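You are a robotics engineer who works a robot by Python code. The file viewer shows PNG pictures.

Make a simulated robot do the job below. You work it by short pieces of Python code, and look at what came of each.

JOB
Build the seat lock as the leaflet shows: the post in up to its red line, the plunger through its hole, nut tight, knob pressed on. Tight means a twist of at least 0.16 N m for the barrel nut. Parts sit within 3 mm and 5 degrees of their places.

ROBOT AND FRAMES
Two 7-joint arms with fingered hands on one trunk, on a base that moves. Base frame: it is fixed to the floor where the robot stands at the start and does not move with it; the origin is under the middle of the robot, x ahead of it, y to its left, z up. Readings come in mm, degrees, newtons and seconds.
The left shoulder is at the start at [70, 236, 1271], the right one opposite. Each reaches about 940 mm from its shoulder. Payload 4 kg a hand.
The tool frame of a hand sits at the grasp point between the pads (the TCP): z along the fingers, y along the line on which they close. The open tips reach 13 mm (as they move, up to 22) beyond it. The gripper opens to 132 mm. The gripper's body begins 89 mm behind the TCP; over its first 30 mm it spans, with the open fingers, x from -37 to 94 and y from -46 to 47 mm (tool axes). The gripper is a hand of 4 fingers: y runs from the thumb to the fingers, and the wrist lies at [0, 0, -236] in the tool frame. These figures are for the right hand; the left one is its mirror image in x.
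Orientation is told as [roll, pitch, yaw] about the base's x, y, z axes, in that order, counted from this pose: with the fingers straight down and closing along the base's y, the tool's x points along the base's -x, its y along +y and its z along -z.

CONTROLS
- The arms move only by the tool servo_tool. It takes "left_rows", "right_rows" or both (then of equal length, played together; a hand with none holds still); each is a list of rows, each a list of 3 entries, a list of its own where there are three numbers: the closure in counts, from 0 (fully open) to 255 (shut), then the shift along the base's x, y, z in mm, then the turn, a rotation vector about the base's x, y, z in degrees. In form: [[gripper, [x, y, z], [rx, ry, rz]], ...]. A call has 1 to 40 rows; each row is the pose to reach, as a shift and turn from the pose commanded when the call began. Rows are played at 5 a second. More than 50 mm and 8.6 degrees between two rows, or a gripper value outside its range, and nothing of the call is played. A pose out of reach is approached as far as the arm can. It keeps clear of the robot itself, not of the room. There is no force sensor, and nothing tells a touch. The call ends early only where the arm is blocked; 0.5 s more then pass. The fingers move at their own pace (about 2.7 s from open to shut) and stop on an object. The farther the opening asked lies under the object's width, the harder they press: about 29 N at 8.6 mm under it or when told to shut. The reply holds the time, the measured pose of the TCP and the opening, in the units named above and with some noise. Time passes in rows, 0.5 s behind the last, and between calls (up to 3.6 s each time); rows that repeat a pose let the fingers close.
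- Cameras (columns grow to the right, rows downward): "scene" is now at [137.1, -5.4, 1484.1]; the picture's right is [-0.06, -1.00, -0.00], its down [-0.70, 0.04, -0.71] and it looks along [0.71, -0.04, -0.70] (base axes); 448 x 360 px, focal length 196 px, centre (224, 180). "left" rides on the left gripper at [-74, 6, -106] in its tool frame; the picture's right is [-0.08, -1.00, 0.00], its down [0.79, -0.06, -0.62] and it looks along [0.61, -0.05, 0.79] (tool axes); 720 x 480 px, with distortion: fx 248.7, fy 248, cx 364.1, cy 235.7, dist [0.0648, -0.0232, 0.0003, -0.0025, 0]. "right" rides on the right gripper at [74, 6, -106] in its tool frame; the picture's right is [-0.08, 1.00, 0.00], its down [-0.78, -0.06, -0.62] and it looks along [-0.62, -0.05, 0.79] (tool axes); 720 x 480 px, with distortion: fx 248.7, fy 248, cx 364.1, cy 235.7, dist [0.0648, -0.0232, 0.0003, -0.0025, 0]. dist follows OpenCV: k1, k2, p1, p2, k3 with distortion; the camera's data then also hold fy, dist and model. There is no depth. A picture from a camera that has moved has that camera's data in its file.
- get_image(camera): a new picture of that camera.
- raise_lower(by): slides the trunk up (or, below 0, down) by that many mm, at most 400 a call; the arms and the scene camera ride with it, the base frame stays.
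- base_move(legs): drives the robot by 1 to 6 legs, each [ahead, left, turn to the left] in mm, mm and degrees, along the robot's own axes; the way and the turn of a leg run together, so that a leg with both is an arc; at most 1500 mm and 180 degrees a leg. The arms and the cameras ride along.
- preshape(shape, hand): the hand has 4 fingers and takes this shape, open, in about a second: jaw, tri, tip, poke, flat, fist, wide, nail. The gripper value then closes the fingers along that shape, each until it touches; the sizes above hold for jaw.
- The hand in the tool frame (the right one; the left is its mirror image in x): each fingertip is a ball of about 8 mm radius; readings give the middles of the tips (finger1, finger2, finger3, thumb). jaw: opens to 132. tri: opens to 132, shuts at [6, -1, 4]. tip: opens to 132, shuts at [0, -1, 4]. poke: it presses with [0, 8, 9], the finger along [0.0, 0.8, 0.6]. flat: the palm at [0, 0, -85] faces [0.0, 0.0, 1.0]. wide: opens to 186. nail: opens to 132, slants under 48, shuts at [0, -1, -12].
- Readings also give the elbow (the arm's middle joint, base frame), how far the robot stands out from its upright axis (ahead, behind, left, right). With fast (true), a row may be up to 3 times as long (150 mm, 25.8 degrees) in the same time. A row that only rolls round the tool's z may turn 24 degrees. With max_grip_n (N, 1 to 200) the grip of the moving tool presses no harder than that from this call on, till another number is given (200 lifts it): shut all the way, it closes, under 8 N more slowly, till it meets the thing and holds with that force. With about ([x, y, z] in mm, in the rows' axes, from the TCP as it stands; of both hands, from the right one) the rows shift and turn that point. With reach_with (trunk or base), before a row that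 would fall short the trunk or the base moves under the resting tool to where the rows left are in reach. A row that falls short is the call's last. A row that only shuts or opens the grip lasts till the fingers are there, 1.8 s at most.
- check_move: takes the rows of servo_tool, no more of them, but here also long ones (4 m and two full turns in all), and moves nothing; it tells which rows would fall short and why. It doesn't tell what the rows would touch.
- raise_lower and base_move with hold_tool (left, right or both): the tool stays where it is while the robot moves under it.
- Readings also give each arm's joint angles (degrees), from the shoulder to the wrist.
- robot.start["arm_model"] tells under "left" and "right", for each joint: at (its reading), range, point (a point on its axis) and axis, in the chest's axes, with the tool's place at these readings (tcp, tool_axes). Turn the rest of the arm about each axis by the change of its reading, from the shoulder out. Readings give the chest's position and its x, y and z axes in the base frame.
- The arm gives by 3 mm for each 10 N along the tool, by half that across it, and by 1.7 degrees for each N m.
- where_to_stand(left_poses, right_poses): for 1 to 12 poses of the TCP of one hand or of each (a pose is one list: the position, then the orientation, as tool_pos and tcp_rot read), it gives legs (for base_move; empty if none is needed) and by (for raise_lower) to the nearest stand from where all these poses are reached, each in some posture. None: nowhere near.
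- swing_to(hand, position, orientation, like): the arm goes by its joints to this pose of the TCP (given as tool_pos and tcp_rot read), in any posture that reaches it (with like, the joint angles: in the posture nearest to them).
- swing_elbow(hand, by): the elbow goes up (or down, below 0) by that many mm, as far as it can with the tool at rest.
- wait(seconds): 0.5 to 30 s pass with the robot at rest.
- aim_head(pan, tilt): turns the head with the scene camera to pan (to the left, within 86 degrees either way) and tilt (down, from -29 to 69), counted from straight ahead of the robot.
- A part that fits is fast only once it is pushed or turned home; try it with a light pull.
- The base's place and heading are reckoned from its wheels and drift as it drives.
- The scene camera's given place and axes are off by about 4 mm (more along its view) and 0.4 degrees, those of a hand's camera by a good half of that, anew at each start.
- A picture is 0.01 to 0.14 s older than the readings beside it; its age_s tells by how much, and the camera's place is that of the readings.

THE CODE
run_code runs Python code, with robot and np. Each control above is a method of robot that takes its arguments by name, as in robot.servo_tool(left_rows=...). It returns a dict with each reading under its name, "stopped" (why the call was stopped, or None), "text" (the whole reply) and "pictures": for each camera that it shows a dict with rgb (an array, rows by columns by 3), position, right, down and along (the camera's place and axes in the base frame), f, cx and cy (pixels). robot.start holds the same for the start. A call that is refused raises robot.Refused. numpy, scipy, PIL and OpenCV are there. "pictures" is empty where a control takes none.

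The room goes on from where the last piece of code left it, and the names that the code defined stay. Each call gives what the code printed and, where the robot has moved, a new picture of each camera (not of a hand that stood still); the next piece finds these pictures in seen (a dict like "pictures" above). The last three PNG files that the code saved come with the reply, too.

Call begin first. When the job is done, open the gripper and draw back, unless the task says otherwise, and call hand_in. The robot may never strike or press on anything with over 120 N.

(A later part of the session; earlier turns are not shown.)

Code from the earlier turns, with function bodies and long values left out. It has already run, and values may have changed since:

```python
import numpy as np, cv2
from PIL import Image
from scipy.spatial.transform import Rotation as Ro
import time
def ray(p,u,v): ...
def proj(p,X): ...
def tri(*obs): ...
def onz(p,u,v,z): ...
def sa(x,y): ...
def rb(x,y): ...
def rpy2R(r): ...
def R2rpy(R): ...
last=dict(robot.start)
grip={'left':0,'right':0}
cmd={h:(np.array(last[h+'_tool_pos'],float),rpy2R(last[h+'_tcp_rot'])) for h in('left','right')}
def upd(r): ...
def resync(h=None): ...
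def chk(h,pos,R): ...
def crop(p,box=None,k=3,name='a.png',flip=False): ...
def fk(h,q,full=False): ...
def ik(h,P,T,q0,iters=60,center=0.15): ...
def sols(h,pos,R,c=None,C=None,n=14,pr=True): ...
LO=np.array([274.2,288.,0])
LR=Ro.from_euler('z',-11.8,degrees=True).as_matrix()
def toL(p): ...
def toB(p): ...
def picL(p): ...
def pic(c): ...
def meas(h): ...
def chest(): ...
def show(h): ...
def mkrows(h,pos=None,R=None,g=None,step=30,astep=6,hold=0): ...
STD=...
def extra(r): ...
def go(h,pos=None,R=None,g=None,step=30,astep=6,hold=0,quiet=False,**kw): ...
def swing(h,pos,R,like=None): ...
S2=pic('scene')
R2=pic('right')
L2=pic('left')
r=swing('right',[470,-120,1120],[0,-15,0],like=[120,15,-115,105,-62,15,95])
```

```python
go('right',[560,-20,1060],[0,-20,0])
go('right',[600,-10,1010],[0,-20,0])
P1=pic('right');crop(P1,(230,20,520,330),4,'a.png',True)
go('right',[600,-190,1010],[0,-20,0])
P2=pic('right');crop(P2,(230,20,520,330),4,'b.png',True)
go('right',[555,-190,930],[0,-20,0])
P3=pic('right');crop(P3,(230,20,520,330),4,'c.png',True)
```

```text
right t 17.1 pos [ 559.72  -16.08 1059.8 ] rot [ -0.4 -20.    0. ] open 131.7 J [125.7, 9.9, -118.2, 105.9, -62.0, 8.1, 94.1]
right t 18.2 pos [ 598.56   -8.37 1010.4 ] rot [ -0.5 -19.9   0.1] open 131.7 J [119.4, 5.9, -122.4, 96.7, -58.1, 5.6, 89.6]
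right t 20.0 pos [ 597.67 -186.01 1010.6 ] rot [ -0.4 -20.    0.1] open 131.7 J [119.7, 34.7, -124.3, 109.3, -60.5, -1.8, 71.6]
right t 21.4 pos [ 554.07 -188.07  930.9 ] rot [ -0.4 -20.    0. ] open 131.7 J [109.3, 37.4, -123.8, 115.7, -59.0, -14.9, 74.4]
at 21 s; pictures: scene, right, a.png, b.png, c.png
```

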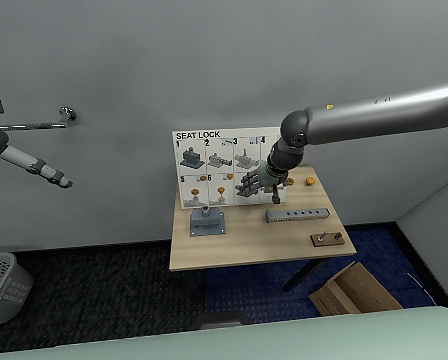

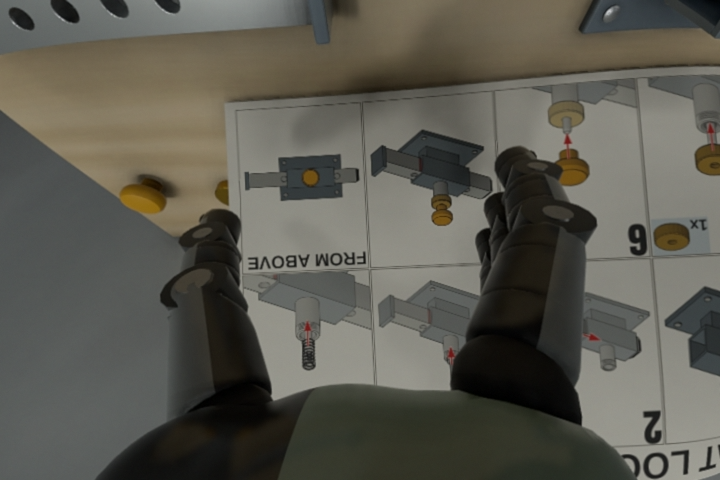

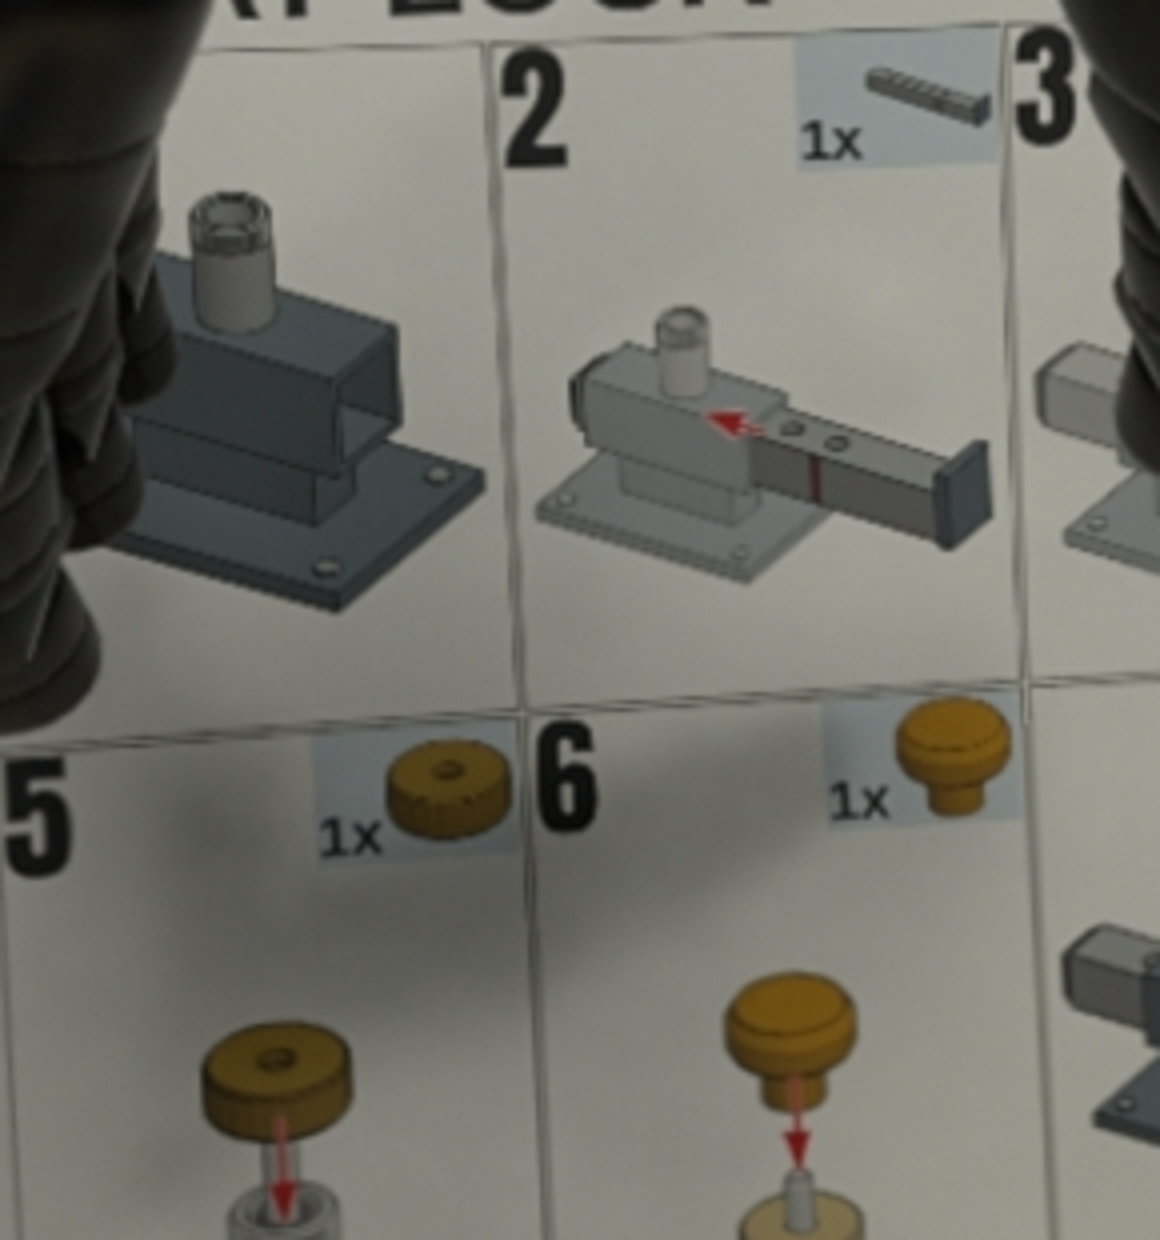

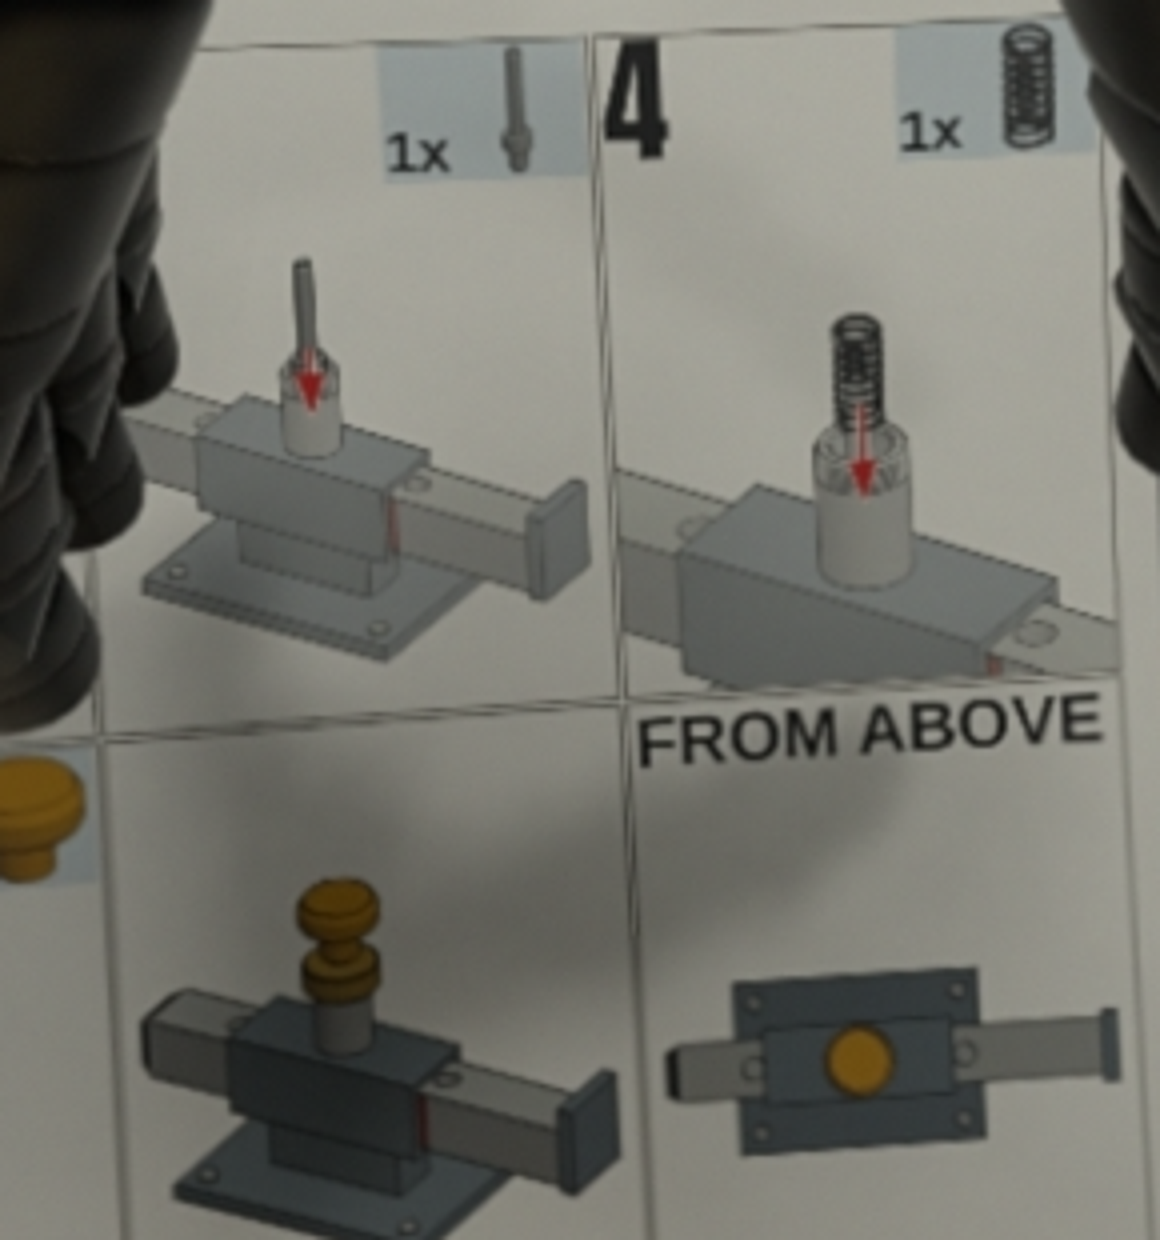

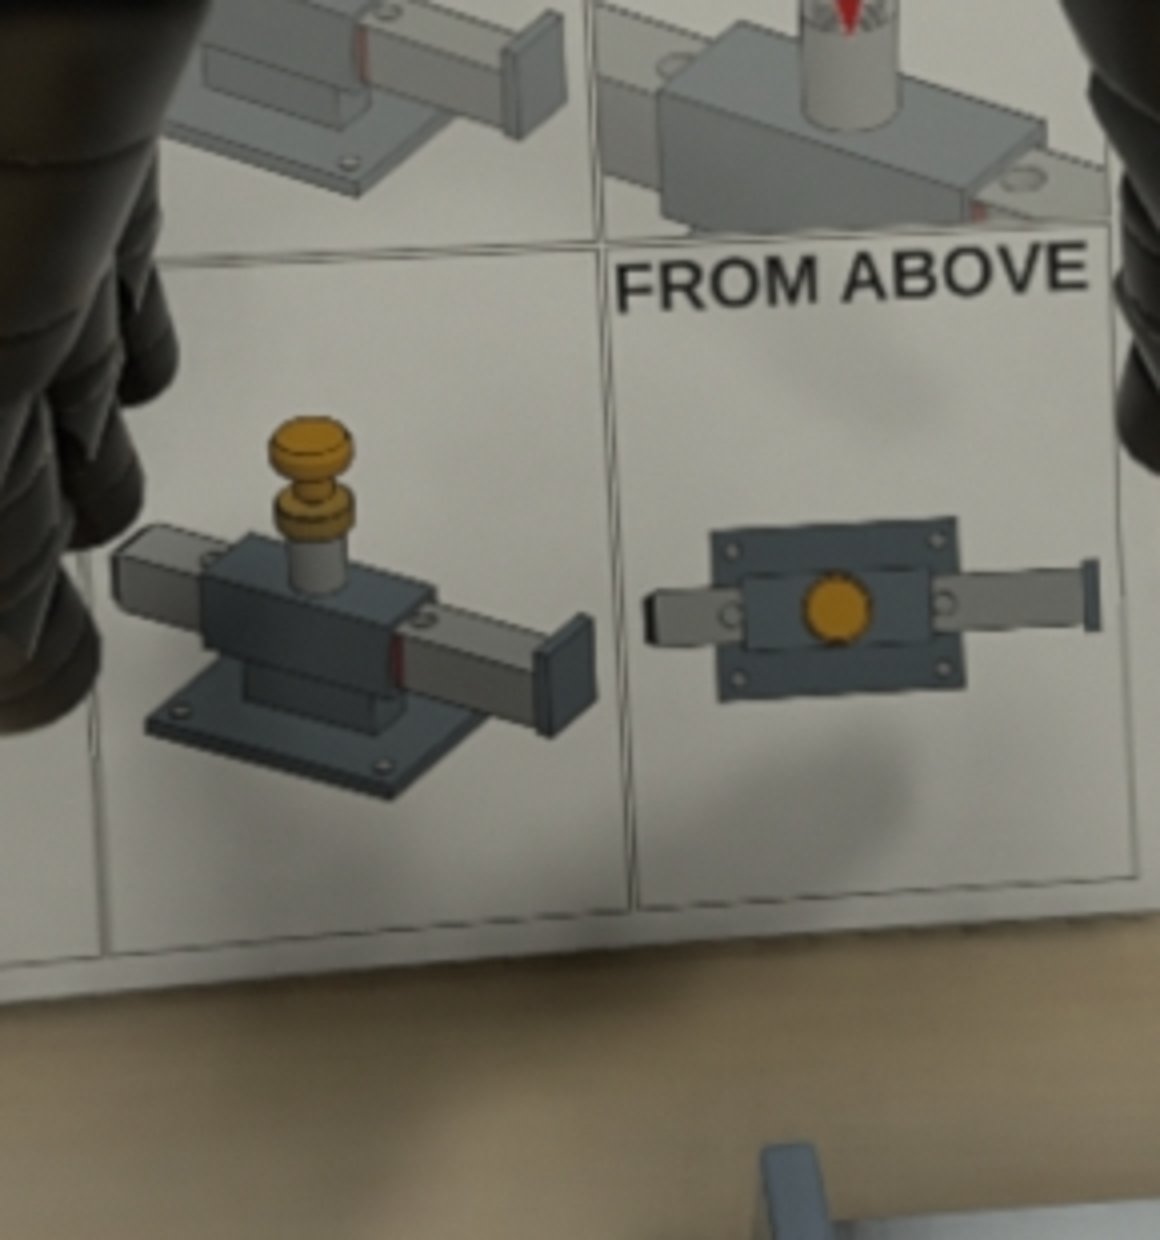

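```python
def snap(h,w=0.6):
    if w: upd(robot.wait(seconds=w))
    ps=[];Rs=[]
    p=pic(h);P,R=meas(h)
    p['tcp']=P;p['R']=R;p['h']=h;p['open']=last[h+'_opening'];p['tips']=np.array(last[h+'_fingertips']);p['cmd']=cmd[h]
    return p
r=robot.get_image(camera='right');print(r.keys())
go('right',[470,-250,960],[0,0,0])
V=[];V.append(snap('right'));show('right')
for y in(-90,90): sols('right',[485,-230,830],[0,0,y],n=6)
sols('right',[485,-70,860],[0,0,90],n=6)
```

```text
dict_keys(['stopped', 'text', 'taken', 'pictures'])
right t 22.8 pos [ 471.   -248.64  961.2 ] rot [-0.1  0.2  0.1] open 131.7 J [116.3, 46.2, -124.1, 117.7, -69.3, 9.3, 67.5]
right t 23.4 pos [ 470.9  -248.66  961.2 ] rot [-0.2  0.2  0.1] open 131.7 J [116.3, 46.2, -124.1, 117.7, -69.3, 9.2, 67.6]
[  84.   45. -105.  104.  -72.   -9.  148.] margin 12 elbow [ 340. -454. 1233.]
[  97.   18. -117.  101.  -64.    2.   -8.] margin 20 elbow [ 412. -314. 1296.]
at 23 s; pictures: scene, right
```

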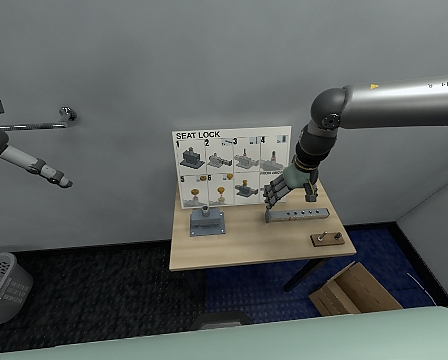

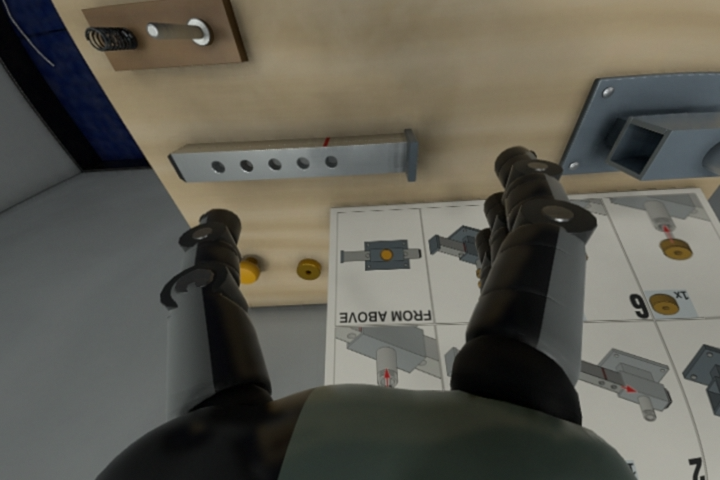

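```python
poses=[([470,-260,920],[0,0,-45]),([480,-270,930],[0,0,-90]),([480,-200,1000],[0,0,-90]),([470,-280,930],[0,0,45]),([480,-290,920],[0,0,90]),([480,-170,930],[0,0,90]),([480,-80,970],[0,0,90]),([470,0,990],[0,0,45]),([470,20,980],[0,0,0]),([460,40,990],[0,0,-45])]
for p,o in poses:
    r=go('right',p,o,astep=8)
    if r['bad']: break
    V.append(snap('right'))
def sheet(ps,name='a.png',cols=2,k=1):
    ims=[p['rgb'] if isinstance(p,dict) else p for p in ps]
    while len(ims)%cols: ims.append(np.zeros_like(ims[0]))
    im=np.vstack([np.hstack(ims[i:i+cols]) for i in range(0,len(ims),cols)])
    Image.fromarray(im).resize((int(im.shape[1]*k),int(im.shape[0]*k)),Image.BICUBIC).save(name)
sheet(V[1:7],'a.png');sheet(V[7:],'b.png')
```

```text
right t 25.1 pos [ 469.53 -257.73  920.  ] rot [  0.1   0.  -45.1] open 131.7 J [109.2, 48.6, -122.3, 116.2, -68.6, 3.5, 109.7]
right t 27.8 pos [ 478.62 -268.5   930.7 ] rot [ -0.3   0.2 -89.8] open 131.7 J [107.6, 49.9, -118.8, 113.8, -71.6, 4.4, 151.6]
right t 29.8 pos [ 479.04 -198.13 1000.1 ] rot [ -0.2   0.1 -89.8] open 131.7 J [116.2, 40.2, -116.0, 116.2, -73.7, 14.0, 163.4]
right t 34.2 pos [ 470.32 -279.63  931.5 ] rot [ 0.1  0.4 45.4] open 131.7 J [114.8, 49.7, -127.5, 116.4, -67.2, 6.3, 17.4]
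right t 36.3 pos [ 479.15 -289.13  921.1 ] rot [ 0.1  0.3 90.3] open 131.7 J [112.1, 50.1, -127.2, 113.5, -66.6, 4.9, -30.5]
right t 38.8 pos [ 480.34 -168.64  932.4 ] rot [-0.1  0.  90.1] open 131.7 J [109.6, 34.0, -120.6, 114.0, -65.9, 7.0, -13.0]
right t 40.8 pos [479.58 -77.98 969.5 ] rot [-0.1  0.  90.1] open 131.7 J [111.3, 21.5, -114.0, 110.0, -68.4, 13.1, -3.2]
right t 43.2 pos [468.52   1.85 990.5 ] rot [-0.1  0.  44.7] open 131.7 J [111.4, 10.2, -109.6, 104.5, -69.7, 16.3, 48.8]
right t 45.3 pos [468.81  21.52 979.9 ] rot [-0.2  0.1 -0.1] open 131.7 J [108.9, 7.1, -108.1, 101.0, -71.3, 15.4, 93.6]
right t 47.7 pos [460.68  42.3  991.4 ] rot [ -0.2   0.  -44.9] open 131.7 J [109.9, 4.6, -106.6, 100.4, -71.8, 16.8, 140.5]
at 48 s; pictures: scene, right, a.png, b.png
```

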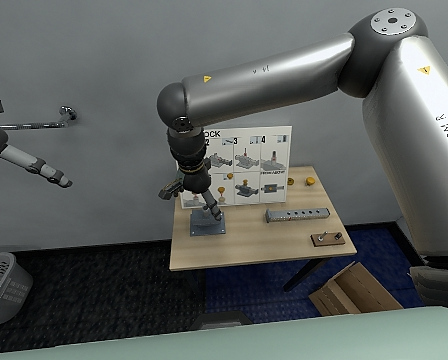

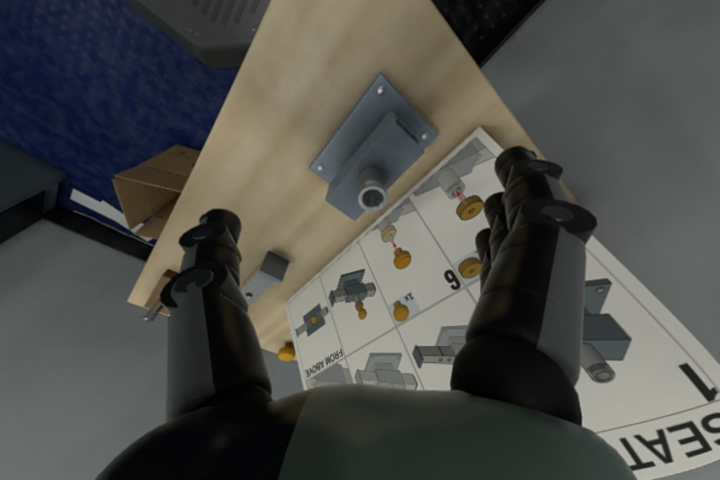

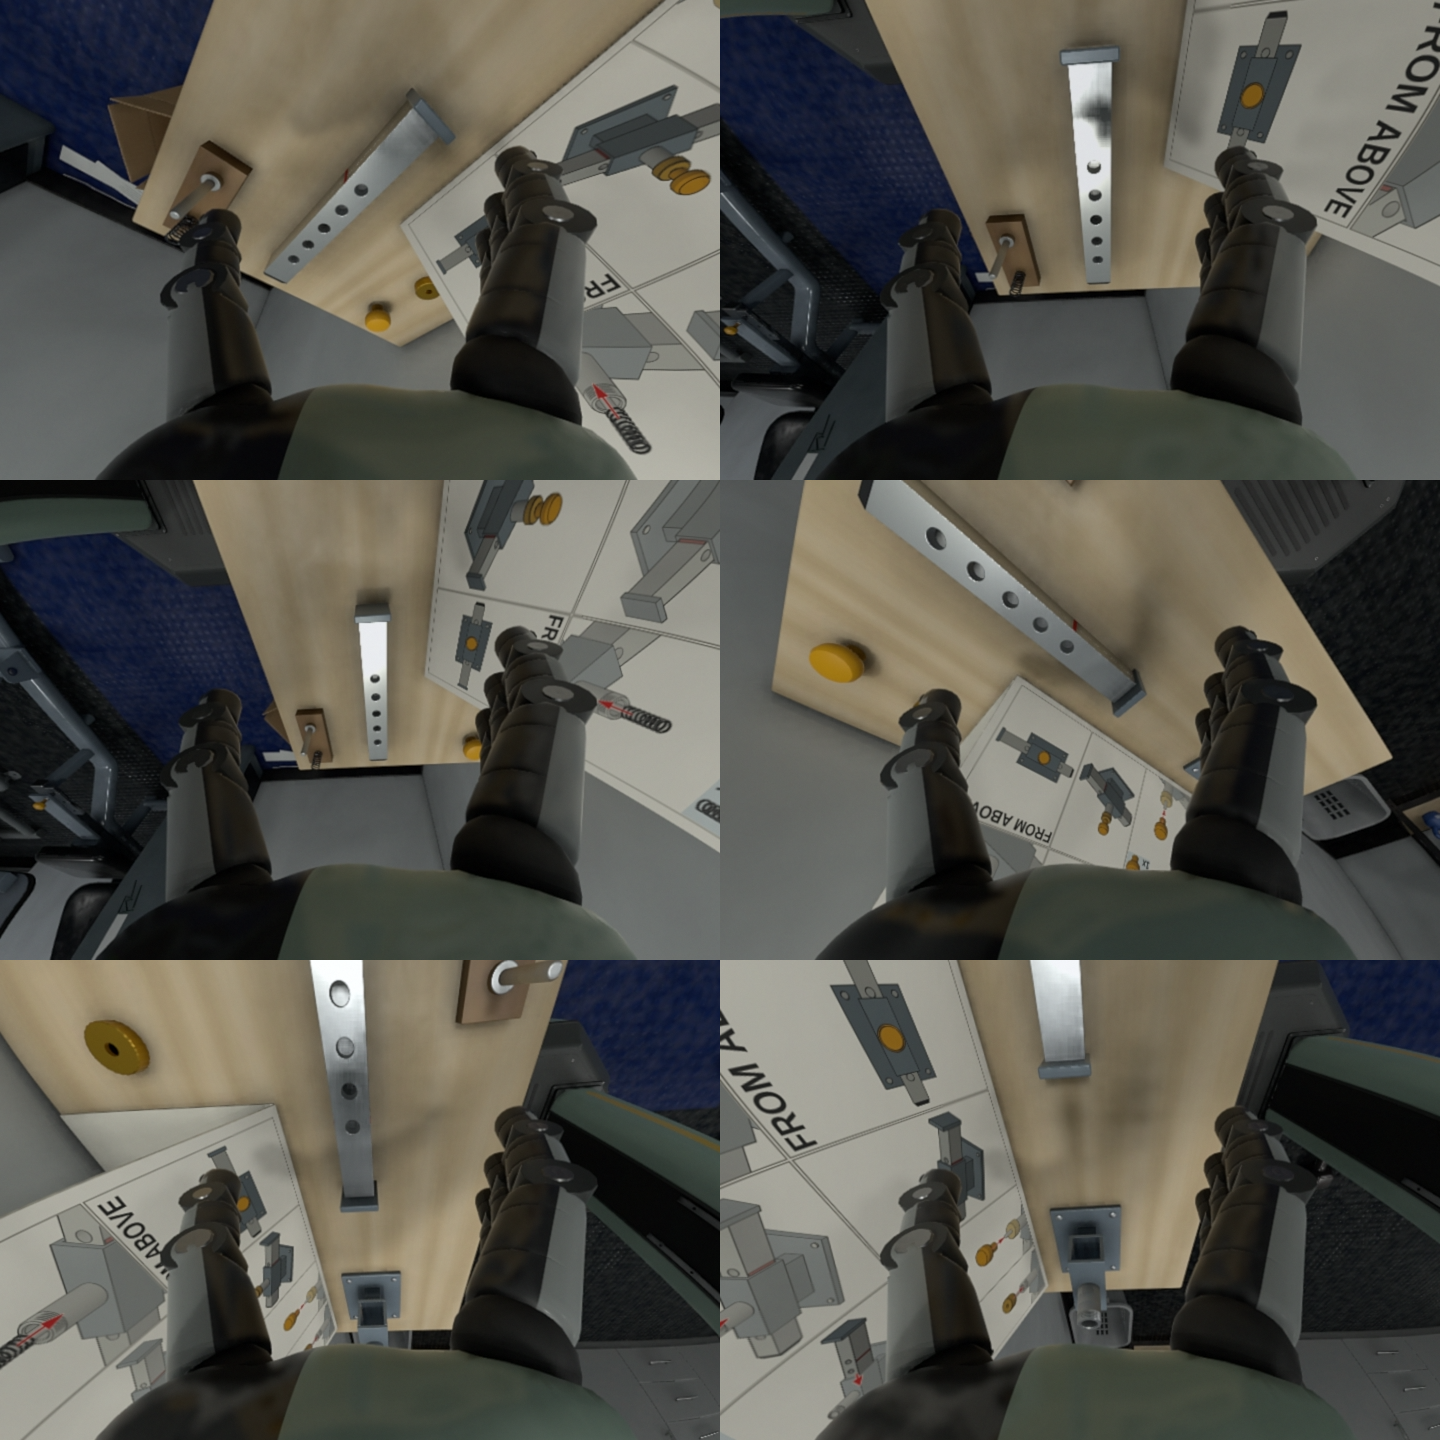

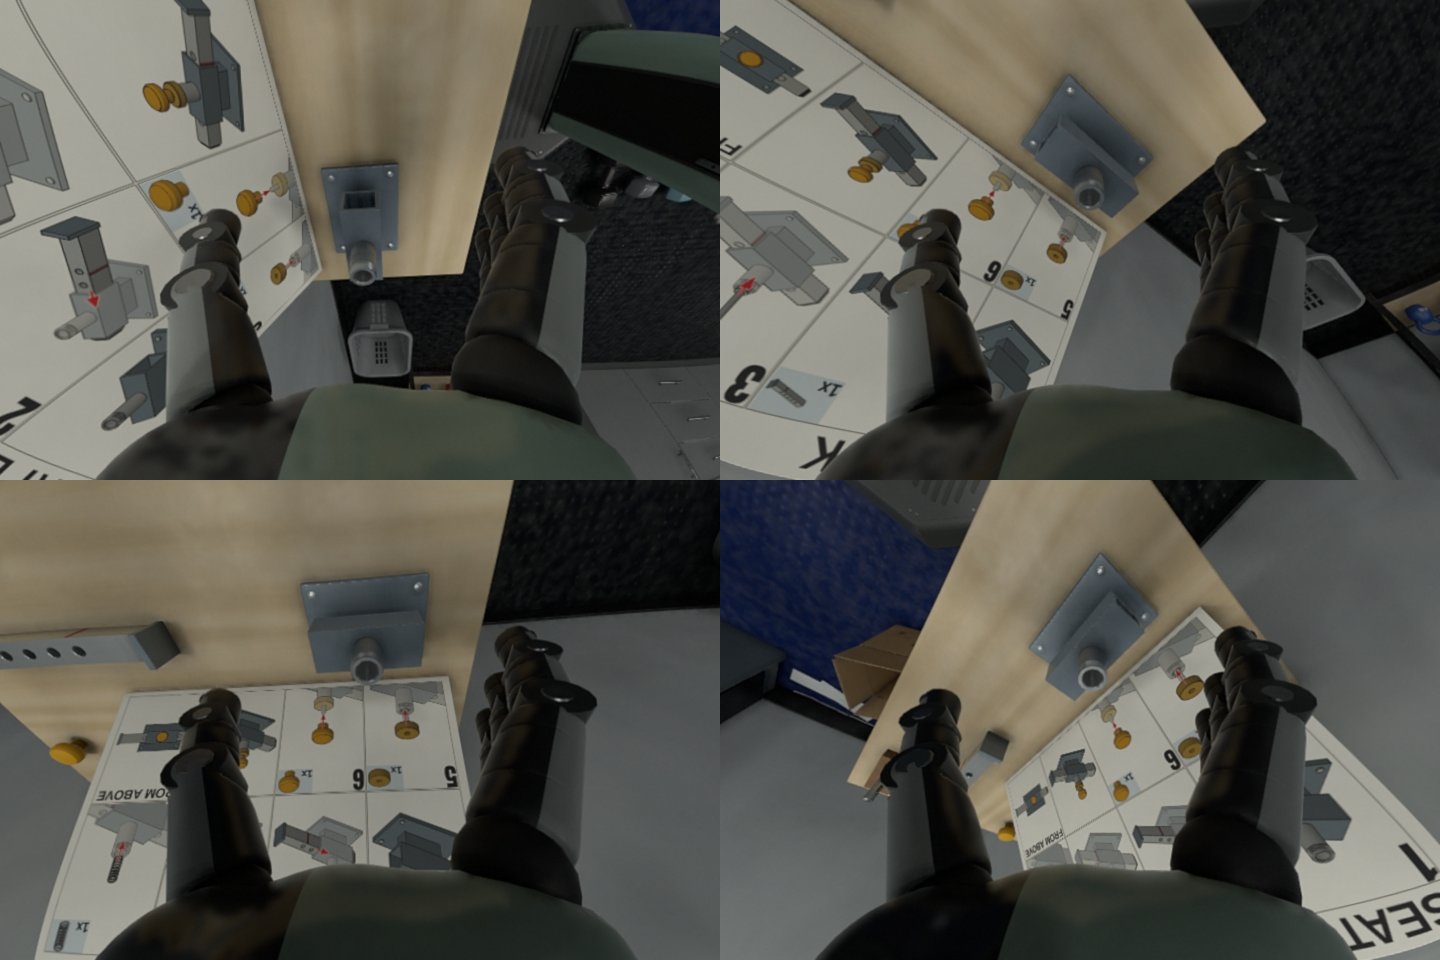

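```python
for i in range(4):
    p=pic('right');print(np.round(p['position'],2),np.round(p['along']*1000,1),np.round(p['right']*1000,1))
def camR(p): return np.array([p['right'],p['down'],p['along']]).T
for p in V: print(np.round(p['R'].T@(p['position']-p['tcp']),2),np.round(Ro.from_matrix(p['R'].T@camR(p)).as_euler('xyz',degrees=True),2))
BRc=tri((V[0],331,209),(V[1],401,224),(V[2],444,162),(V[4],298,197),(V[5],275,144));print(BRc)
BLc=tri((V[7],321,273),(V[8],385,231),(V[9],452,198),(V[10],479,126));print(BLc)
TRc=tri((R2,367,337),(S2,291,126));print(TRc)
```

```text
[ 411.19   96.83 1097.  ] [ 402.3 -468.8 -786.3] [757.6 652.7  -1.5]
[ 411.19   96.83 1097.  ] [ 402.3 -468.8 -786.3] [757.6 652.7  -1.5]
[ 411.19   96.83 1097.  ] [ 402.3 -468.8 -786.3] [757.6 652.7  -1.5]
[ 411.19   96.83 1097.  ] [ 402.3 -468.8 -786.3] [757.6 652.7  -1.5]
[  74.36    4.33 -104.86] [-38.07  -0.16  94.28]
[  72.89    3.09 -106.07] [-38.13  -0.1   94.42]
[  72.31    6.72 -106.98] [-38.21   0.1   94.45]
[  73.93    6.7  -106.78] [-38.26   0.07  94.4 ]
[  72.72    5.88 -105.07] [-38.06   0.07  94.41]
[  74.81    6.15 -105.9 ] [-38.1   -0.19  94.32]
[  75.04    6.64 -105.31] [-38.11   0.01  94.38]
[  74.22    6.61 -106.01] [-38.02   0.1   94.43]
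[  75.4     4.22 -105.71] [-38.1   -0.13  94.52]
[  72.73    5.23 -106.49] [-38.02  -0.05  94.46]
[  73.77    3.66 -105.61] [-38.15   0.01  94.46]
(array([ 555.61, -296.6 ,  804.35]), [1.58, 2.31, 2.28, 2.92, 1.0])
(array([558.27, 120.5 , 808.32]), [2.82, 5.12, 3.53, 3.5])
(array([ 721.25, -301.36, 1053.95]), [0.1, 0.1])
at 48 s; pictures: none, as the robot has not moved
```

```python
for p in V:
    c,R=p['cmd'];camtcp=p['position']-p['R']@np.array([74,6,-106])
    print('read-cmd',np.round(p['tcp']-c,2),' camtcp-cmd',np.round(camtcp-c,2),'rot read',np.round(Ro.from_matrix(p['R']@R.T).as_rotvec(degrees=True),2),'cam',np.round(Ro.from_matrix(R.T@camR(p)).as_euler('xyz',degrees=True),2))
for i in range(6):
    p=snap('right',1.0);print(p['tcp'],R2rpy(p['R']),p['position'],last['chest position'])
```

```text
read-cmd [0.9  1.34 1.2 ]  camtcp-cmd [ 0.54 -0.33  0.06] rot read [-0.2  0.2  0.1] cam [-37.88  -0.37  94.18]
read-cmd [-0.47  2.27  0.1 ]  camtcp-cmd [-1.74 -0.57  0.16] rot read [0.14 0.   0.2 ] cam [-38.02  -0.01  94.22]
read-cmd [-1.32  1.72  0.9 ]  camtcp-cmd [-0.59  0.03  1.88] rot read [0.2 0.3 0.2] cam [-38.04  -0.21  94.25]
read-cmd [-1.08  1.95 -0.1 ]  camtcp-cmd [-0.38  1.89  0.68] rot read [0.2 0.3 0.2] cam [-38.08  -0.24  94.2 ]
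read-cmd [0.5  0.51 1.5 ]  camtcp-cmd [1.49 1.33 0.56] rot read [-0.28 -0.    0.1 ] cam [-37.88  -0.15  94.3 ]
read-cmd [-0.91  1.17  1.2 ]  camtcp-cmd [-1.06  0.36  1.1 ] rot read [-0.3  0.1  0.1] cam [-37.79  -0.11  94.22]
read-cmd [0.38 1.17 2.4 ]  camtcp-cmd [-0.26  0.12  1.71] rot read [ 0.  -0.1  0.1] cam [-38.11  -0.09  94.28]
read-cmd [-0.5   2.42 -0.7 ]  camtcp-cmd [-1.11  2.2  -0.69] rot read [ 0.  -0.1  0.1] cam [-38.03  -0.    94.33]
read-cmd [-1.48  1.85  0.6 ]  camtcp-cmd [-1.2  -0.4   0.31] rot read [-0.07 -0.07 -0.  ] cam [-38.1   -0.23  94.52]
read-cmd [-1.27  1.41 -0.2 ]  camtcp-cmd [0.   0.64 0.29] rot read [-0.2  0.1  0.1] cam [-37.94  -0.26  94.36]
read-cmd [0.82 2.13 1.4 ]  camtcp-cmd [-0.66  0.3   1.01] rot read [-0.07  0.07  0.2 ] cam [-38.15  -0.09  94.26]
[460.84  42.03 991.3 ] [ -0.2   0.  -44.8] [ 411.21   96.73 1096.9 ] [282.7, 290.2, 1269.3]
[460.84  42.03 991.3 ] [ -0.1   0.  -44.8] [ 411.21   96.73 1097.  ] [282.7, 290.2, 1269.3]
[460.84  42.03 991.3 ] [ -0.1   0.  -44.8] [ 411.21   96.73 1097.  ] [282.7, 290.2, 1269.3]
[460.84  42.03 991.3 ] [ -0.1   0.  -44.8] [ 411.21   96.73 1097.  ] [282.7, 290.2, 1269.3]
[460.84  42.03 991.3 ] [ -0.1   0.  -44.8] [ 411.21   96.73 1096.9 ] [282.7, 290.2, 1269.3]
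[460.84  42.03 991.3 ] [ -0.1   0.  -44.8] [ 411.21   96.73 1096.9 ] [282.7, 290.2, 1269.3]
at 54 s; pictures: scene
```

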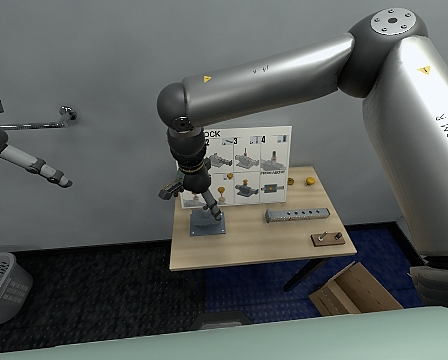

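```python
def Kd(p): return np.array([[p['f'],0,p['cx']],[0,p.get('fy',p['f']),p['cy']],[0,0,1.]]),(np.array(p['dist'],float) if 'dist' in p else np.zeros(5))
def projc(c,p):
    x=c[...,0]/c[...,2];y=c[...,1]/c[...,2];K,d=Kd(p);r2=x*x+y*y
    f=1+d[0]*r2+d[1]*r2*r2+d[4]*r2**3
    xd=x*f+2*d[2]*x*y+d[3]*(r2+2*x*x);yd=y*f+d[2]*(r2+2*y*y)+2*d[3]*x*y
    uv=np.stack([K[0,0]*xd+K[0,2],K[1,1]*yd+K[1,2]],-1)
    return uv,(c[...,2]>1)&(r2<3.3)
def proj(p,X): return projc((np.array(X,float)-p['position'])@camR(p),p)[0]
hm=np.ones((480,720),np.uint8)
cv2.fillPoly(hm,[np.array([(85,480),(160,410),(155,290),(178,225),(205,202),(245,208),(250,300),(278,388),(340,378),(445,384),(448,345),(470,300),(470,228),(490,150),(520,140),(568,162),(603,215),(588,260),(590,420),(645,480)])],0)
def rect(p,o,ex,ey,w,h,s=1.0,mask=None):
    g=o+ex*(np.arange(int(w*s))[None,:,None]/s)+ey*(np.arange(int(h*s))[:,None,None]/s)
    uv,ok=projc((g-p['position'])@camR(p),p);uv=uv.astype(np.float32)
    im=cv2.remap(p['rgb'],uv[...,0],uv[...,1],cv2.INTER_CUBIC)
    m=cv2.remap(np.ones(p['rgb'].shape[:2],np.uint8) if mask is None else mask,uv[...,0],uv[...,1],cv2.INTER_NEAREST)*ok
    return im*m[...,None].astype(np.uint8),m,uv
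BR_=np.array([555.6,-296.6,802]);BL_=np.array([557,120.5,802]);TR_=np.array([721.25,-301.4,1054])
ex=(BR_-BL_)/np.linalg.norm(BR_-BL_);ey=BR_-TR_;ey-=ex*(ey@ex);Hh=np.linalg.norm(ey);ey/=Hh
o=BL_-ey*Hh
AV=V+[P1,P2,P3,R2]
RV=[rect(p,o-10*ex-10*ey,ex,ey,440,320,1,hm) for p in AV]
sheet([r[0] for r in RV],'a.png',4)
```

```text
at 54 s; pictures: a.png
```

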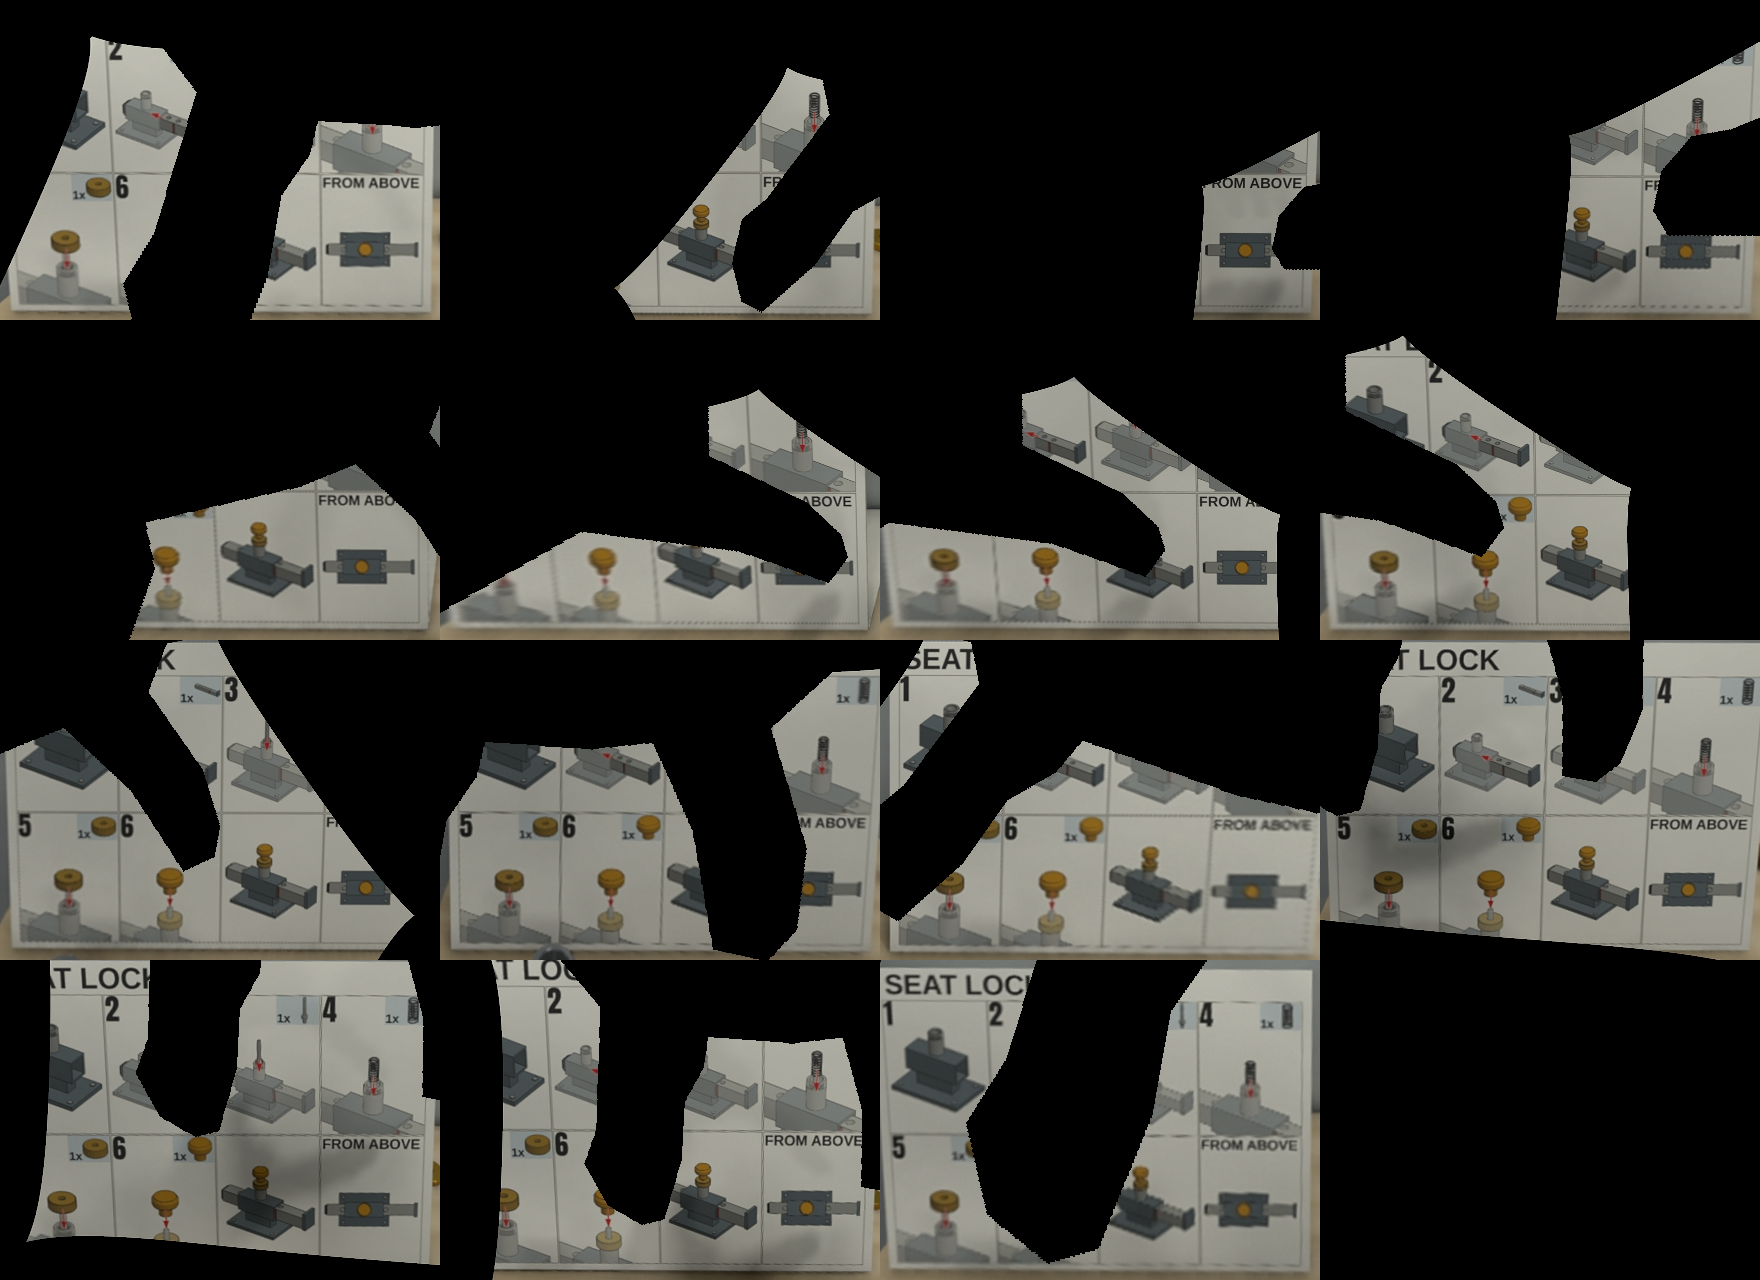

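```python
from scipy.optimize import least_squares
from scipy.sparse import lil_matrix
def gray(im): return cv2.GaussianBlur(im.astype(np.float32)@np.array([.4,.3,.3],np.float32),(0,0),0.8)
def subpix(r):
    _,mx,_,(x,y)=cv2.minMaxLoc(r)
    if x<1 or y<1 or x>r.shape[1]-2 or y>r.shape[0]-2: return 0,0,0
    n=r[y-1:y+2,x-1:x+2]
    g=np.array([n[1,2]-n[1,0],n[2,1]-n[0,1]])/2
    H=np.array([[n[1,2]-2*n[1,1]+n[1,0],(n[2,2]-n[2,0]-n[0,2]+n[0,0])/4],[0,n[2,1]-2*n[1,1]+n[0,1]]]);H[1,0]=H[0,1]
    if np.linalg.det(H)<=1e-9: return 0,0,0
    d=-np.linalg.solve(H,g)
    if np.abs(d).max()>1: return 0,0,0
    return mx,x+d[0],y+d[1]
def tracks(views,o,ex,ey,W=450,H=340,sr=18,hp=12,thr=.85,masks=None):
    RV=[rect(p,o,ex,ey,W,H,1,hm if masks is None else masks[i]) for i,p in enumerate(views)]
    G=[gray(r[0]) for r in RV];M=[cv2.erode(r[1].astype(np.uint8),np.ones((2*hp+5,2*hp+5),np.uint8),borderValue=0) for r in RV]
    used=np.zeros((H,W),np.uint8);T=[]
    order=np.argsort([-m.sum() for m in M])
    for i in order:
        c=cv2.goodFeaturesToTrack(G[i],80,0.02,14,mask=M[i]*(1-used),blockSize=11)
        if c is None: continue
        for x,y in c[:,0].astype(int):
            if x<15 or x>W-25 or y>H-25: continue
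            t=G[i][y-hp:y+hp+1,x-hp:x+hp+1];ob=[(i,float(x),float(y))]
            for j in range(len(views)):
                if j==i or not M[j][y,x]: continue
                x0=max(0,x-hp-sr);y0=max(0,y-hp-sr)
                rr=cv2.matchTemplate(G[j][y0:y+hp+sr+1,x0:x+hp+sr+1],t,cv2.TM_CCOEFF_NORMED)
                mx,a,b=subpix(rr)
                if mx>thr and M[j][int(b+y0+hp),int(a+x0+hp)]: ob.append((j,a+x0+hp,b+y0+hp))
            if len(ob)>=3:
                cv2.circle(used,(int(x),int(y)),12,1,-1)
                T.append(((x,y),[(j,proj(views[j],o+ex*a+ey*b)) for j,a,b in ob]))
    return T
def adj(p,d):
    q=dict(p);Rc=camR(p);q['position']=p['position']+Rc@d[:3];Rn=Rc@Ro.from_rotvec(np.radians(d[3:6])).as_matrix()
    q['right'],q['down'],q['along']=Rn.T;return q
def BA(views,T,o,ex,ey,sp=0.7,sa=0.1,he0=np.zeros(6)):
    n=np.cross(ex,ey);nv=len(views);nt=len(T)
    vi=np.array([j for t in T for j,_ in t[1]]);ti=np.array([k for k,t in enumerate(T) for _ in t[1]]);uv=np.array([u for t in T for _,u in t[1]])
    C0=np.array([p['position'] for p in views]);R0=np.array([camR(p) for p in views])
    def unpack(x): return x[:6],x[6:9],x[9:11],x[11:11+6*nv].reshape(nv,6),x[11+6*nv:].reshape(nt,2)
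    def f(x):
        he,pl,pp,dv,xy=unpack(x)
        X=o+ex*xy[:,:1]+ey*xy[:,1:]+n*(pl[0]+pl[1]*xy[:,:1]/200+pl[2]*xy[:,1:]/200)
        d=he+dv;C=C0+np.einsum('vij,vj->vi',R0,d[:,:3]);Rr=R0@Ro.from_rotvec(np.radians(d[:,3:])).as_matrix()
        c=np.einsum('nji,nj->ni',Rr[vi],X[ti]-C[vi])
        e=(projc(c,views[0])[0]+pp-uv)/0.25
        m=np.linalg.norm(e,axis=1,keepdims=True);e=e*np.sqrt(np.log1p((m/2)**2)*4/(m*m+1e-12))
        return np.r_[e.ravel(),(dv/np.array([sp]*3+[sa]*3)).ravel(),(he-he0)/np.array([5,5,5,1,1,1]),(pp+.5)/0.5]
    x0=np.r_[he0,0,0,0,-.5,-.5,np.zeros(6*nv),np.array([t[0] for t in T],float).ravel()]
    r=least_squares(f,x0,x_scale='jac',max_nfev=40)
    he,pl,pp,dv,xy=unpack(r.x);e=r.fun[:2*len(vi)]*.25
    cov=np.linalg.inv(r.jac.T@r.jac)
    print('n',len(vi),'med err',np.median(np.abs(e)),'he',he,'+-',np.sqrt(np.diag(cov))[:6],'pl',pl,'pp',pp)
    o2=o+n*pl[0];ex2=ex+n*pl[1]/200;ey2=ey+n*pl[2]/200;ex2/=np.linalg.norm(ex2);ey2-=ex2*(ey2@ex2);ey2/=np.linalg.norm(ey2)
    return he,pp,dv,(o2,ex2,ey2),xy
pl=(o-15*ex-15*ey,ex,ey);t=time.time()
T=tracks(AV,*pl);print(len(T))
he,pp,dv,pl,xy=BA(AV,T,*pl);print(time.time()-t)
T=tracks(AV,*pl,sr=8);print(len(T))
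he,pp,dv,pl,xy=BA(AV,T,*pl);print(dv,pl)
```

```text
code15:19: RuntimeWarning: overflow encountered in scalar negative
  order=np.argsort([-m.sum() for m in M])
159
n 1003 med err 0.07267558755233318 he [ 2.22 -0.78 -0.42  0.03 -0.19 -0.15] +- [0.29 0.93 1.04 0.04 0.07 0.07] pl [-17.92  -0.81  11.39] pp [-0.76 -0.46]
20.00539803504944
151
n 955 med err 0.04440125278430854 he [ 2.28 -0.69 -0.57  0.03 -0.18 -0.14] +- [0.29 0.93 1.04 0.04 0.07 0.07] pl [-0.34  0.05  0.21] pp [-0.62 -0.45]
[[ 0.47  0.94 -0.59 -0.03  0.03  0.06]
 [ 1.2   0.29  0.37 -0.06  0.03  0.06]
 [-0.67 -0.79  0.36  0.03 -0.03 -0.08]
 [-0.44 -0.11  1.24  0.03 -0.03  0.02]
 [-0.36 -0.71 -1.29  0.06  0.03 -0.02]
 [-0.36  0.12  0.63  0.   -0.02  0.04]
 [ 0.14  0.14  0.28  0.01  0.02  0.02]
 [-0.7   0.1  -1.22  0.02 -0.03 -0.02]
 [ 0.96  0.37  0.08  0.06 -0.01  0.03]
 [ 0.02 -0.45 -0.38 -0.03 -0.01 -0.02]
 [ 0.19  0.37  0.17 -0.03  0.   -0.05]
 [ 0.26  0.38 -0.46  0.01 -0.04  0.05]
 [-1.4  -0.2   0.13 -0.02 -0.01  0.04]
 [ 0.58 -0.07  0.27 -0.01  0.07 -0.1 ]
 [ 0.16 -0.38  0.41 -0.04 -0.01 -0.05]] (array([ 715.68,  134.97, 1076.55]), array([-0.01, -1.  ,  0.  ]), array([-0.5 ,  0.  , -0.87]))
at 54 s; pictures: none, as the robot has not moved
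```

```python
PP=np.array([-.5,-.5])
def withpp(p):
    q=dict(p);q['cx']=364.1+PP[0];q['cy']=235.7+PP[1];return q
AVc=[withpp(adj(p,he+dv[i])) for i,p in enumerate(AV)]
def fitmount(src):
    # cam = tcp + R t ; unknown t and a constant offset
    A=[];b=[]
    for p,(P,R) in zip(AVc,src):
        A.append(np.c_[R,np.eye(3)[:,:2]]);b.append(p['position']-P)
    A=np.vstack(A);b=np.concatenate(b);x=np.linalg.lstsq(A,b,rcond=None)[0]
    print(x,'res',np.round((b-A@x).reshape(-1,3),2).tolist(),'rms',(b-A@x).std())
    print(np.array([Ro.from_matrix(R.T@camR(p)).as_euler('xyz',degrees=True) for p,(P,R) in zip(AVc,src)]).T)
fitmount([p['cmd'] for p in V]);fitmount([(p['tcp'],p['R']) for p in V])
```

```text
[  74.26    8.17 -106.84   -0.57    0.62] res [[1.42, -0.08, 0.51], [-0.36, -0.73, -0.63], [-0.18, -0.02, 0.5], [0.18, 0.75, -0.97], [0.9, -0.21, 0.57], [0.05, 0.28, 0.26], [-0.04, -0.68, 0.74], [-0.12, 0.38, -0.49], [-1.58, -0.11, -0.37], [-0.31, 0.51, -0.4], [0.04, -0.08, 0.27]] rms 0.5798931208171257
[[-37.89 -38.05 -37.98 -38.02 -37.79 -37.76 -38.07 -37.98 -38.02 -37.93
  -38.16]
 [ -0.54  -0.17  -0.5   -0.48  -0.36  -0.33  -0.28  -0.26  -0.44  -0.5
   -0.34]
 [ 94.2   94.24  94.2   94.24  94.27  94.26  94.27  94.33  94.55  94.34
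   94.21]]
[  74.36    8.22 -105.95   -0.21   -1.07] res [[-0.1, -0.04, -0.03], [-0.02, -1.0, 0.01], [0.43, 0.18, 0.28], [0.55, 0.72, -0.19], [0.07, 0.57, -0.28], [0.34, 0.35, -0.45], [-0.67, -0.05, -0.76], [0.13, -0.24, 1.11], [-0.22, -0.38, -0.06], [0.53, 0.49, 0.59], [-1.04, -0.6, -0.23]] rms 0.48906174694074084
[[-38.07 -38.16 -38.16 -38.2  -37.98 -38.07 -38.07 -37.97 -38.01 -38.02
  -38.15]
 [ -0.32  -0.27  -0.19  -0.17  -0.15  -0.41  -0.18  -0.16  -0.34  -0.29
   -0.24]
 [ 94.3   94.44  94.4   94.44  94.37  94.36  94.37  94.43  94.55  94.45
   94.41]]
at 54 s; pictures: none, as the robot has not moved
```

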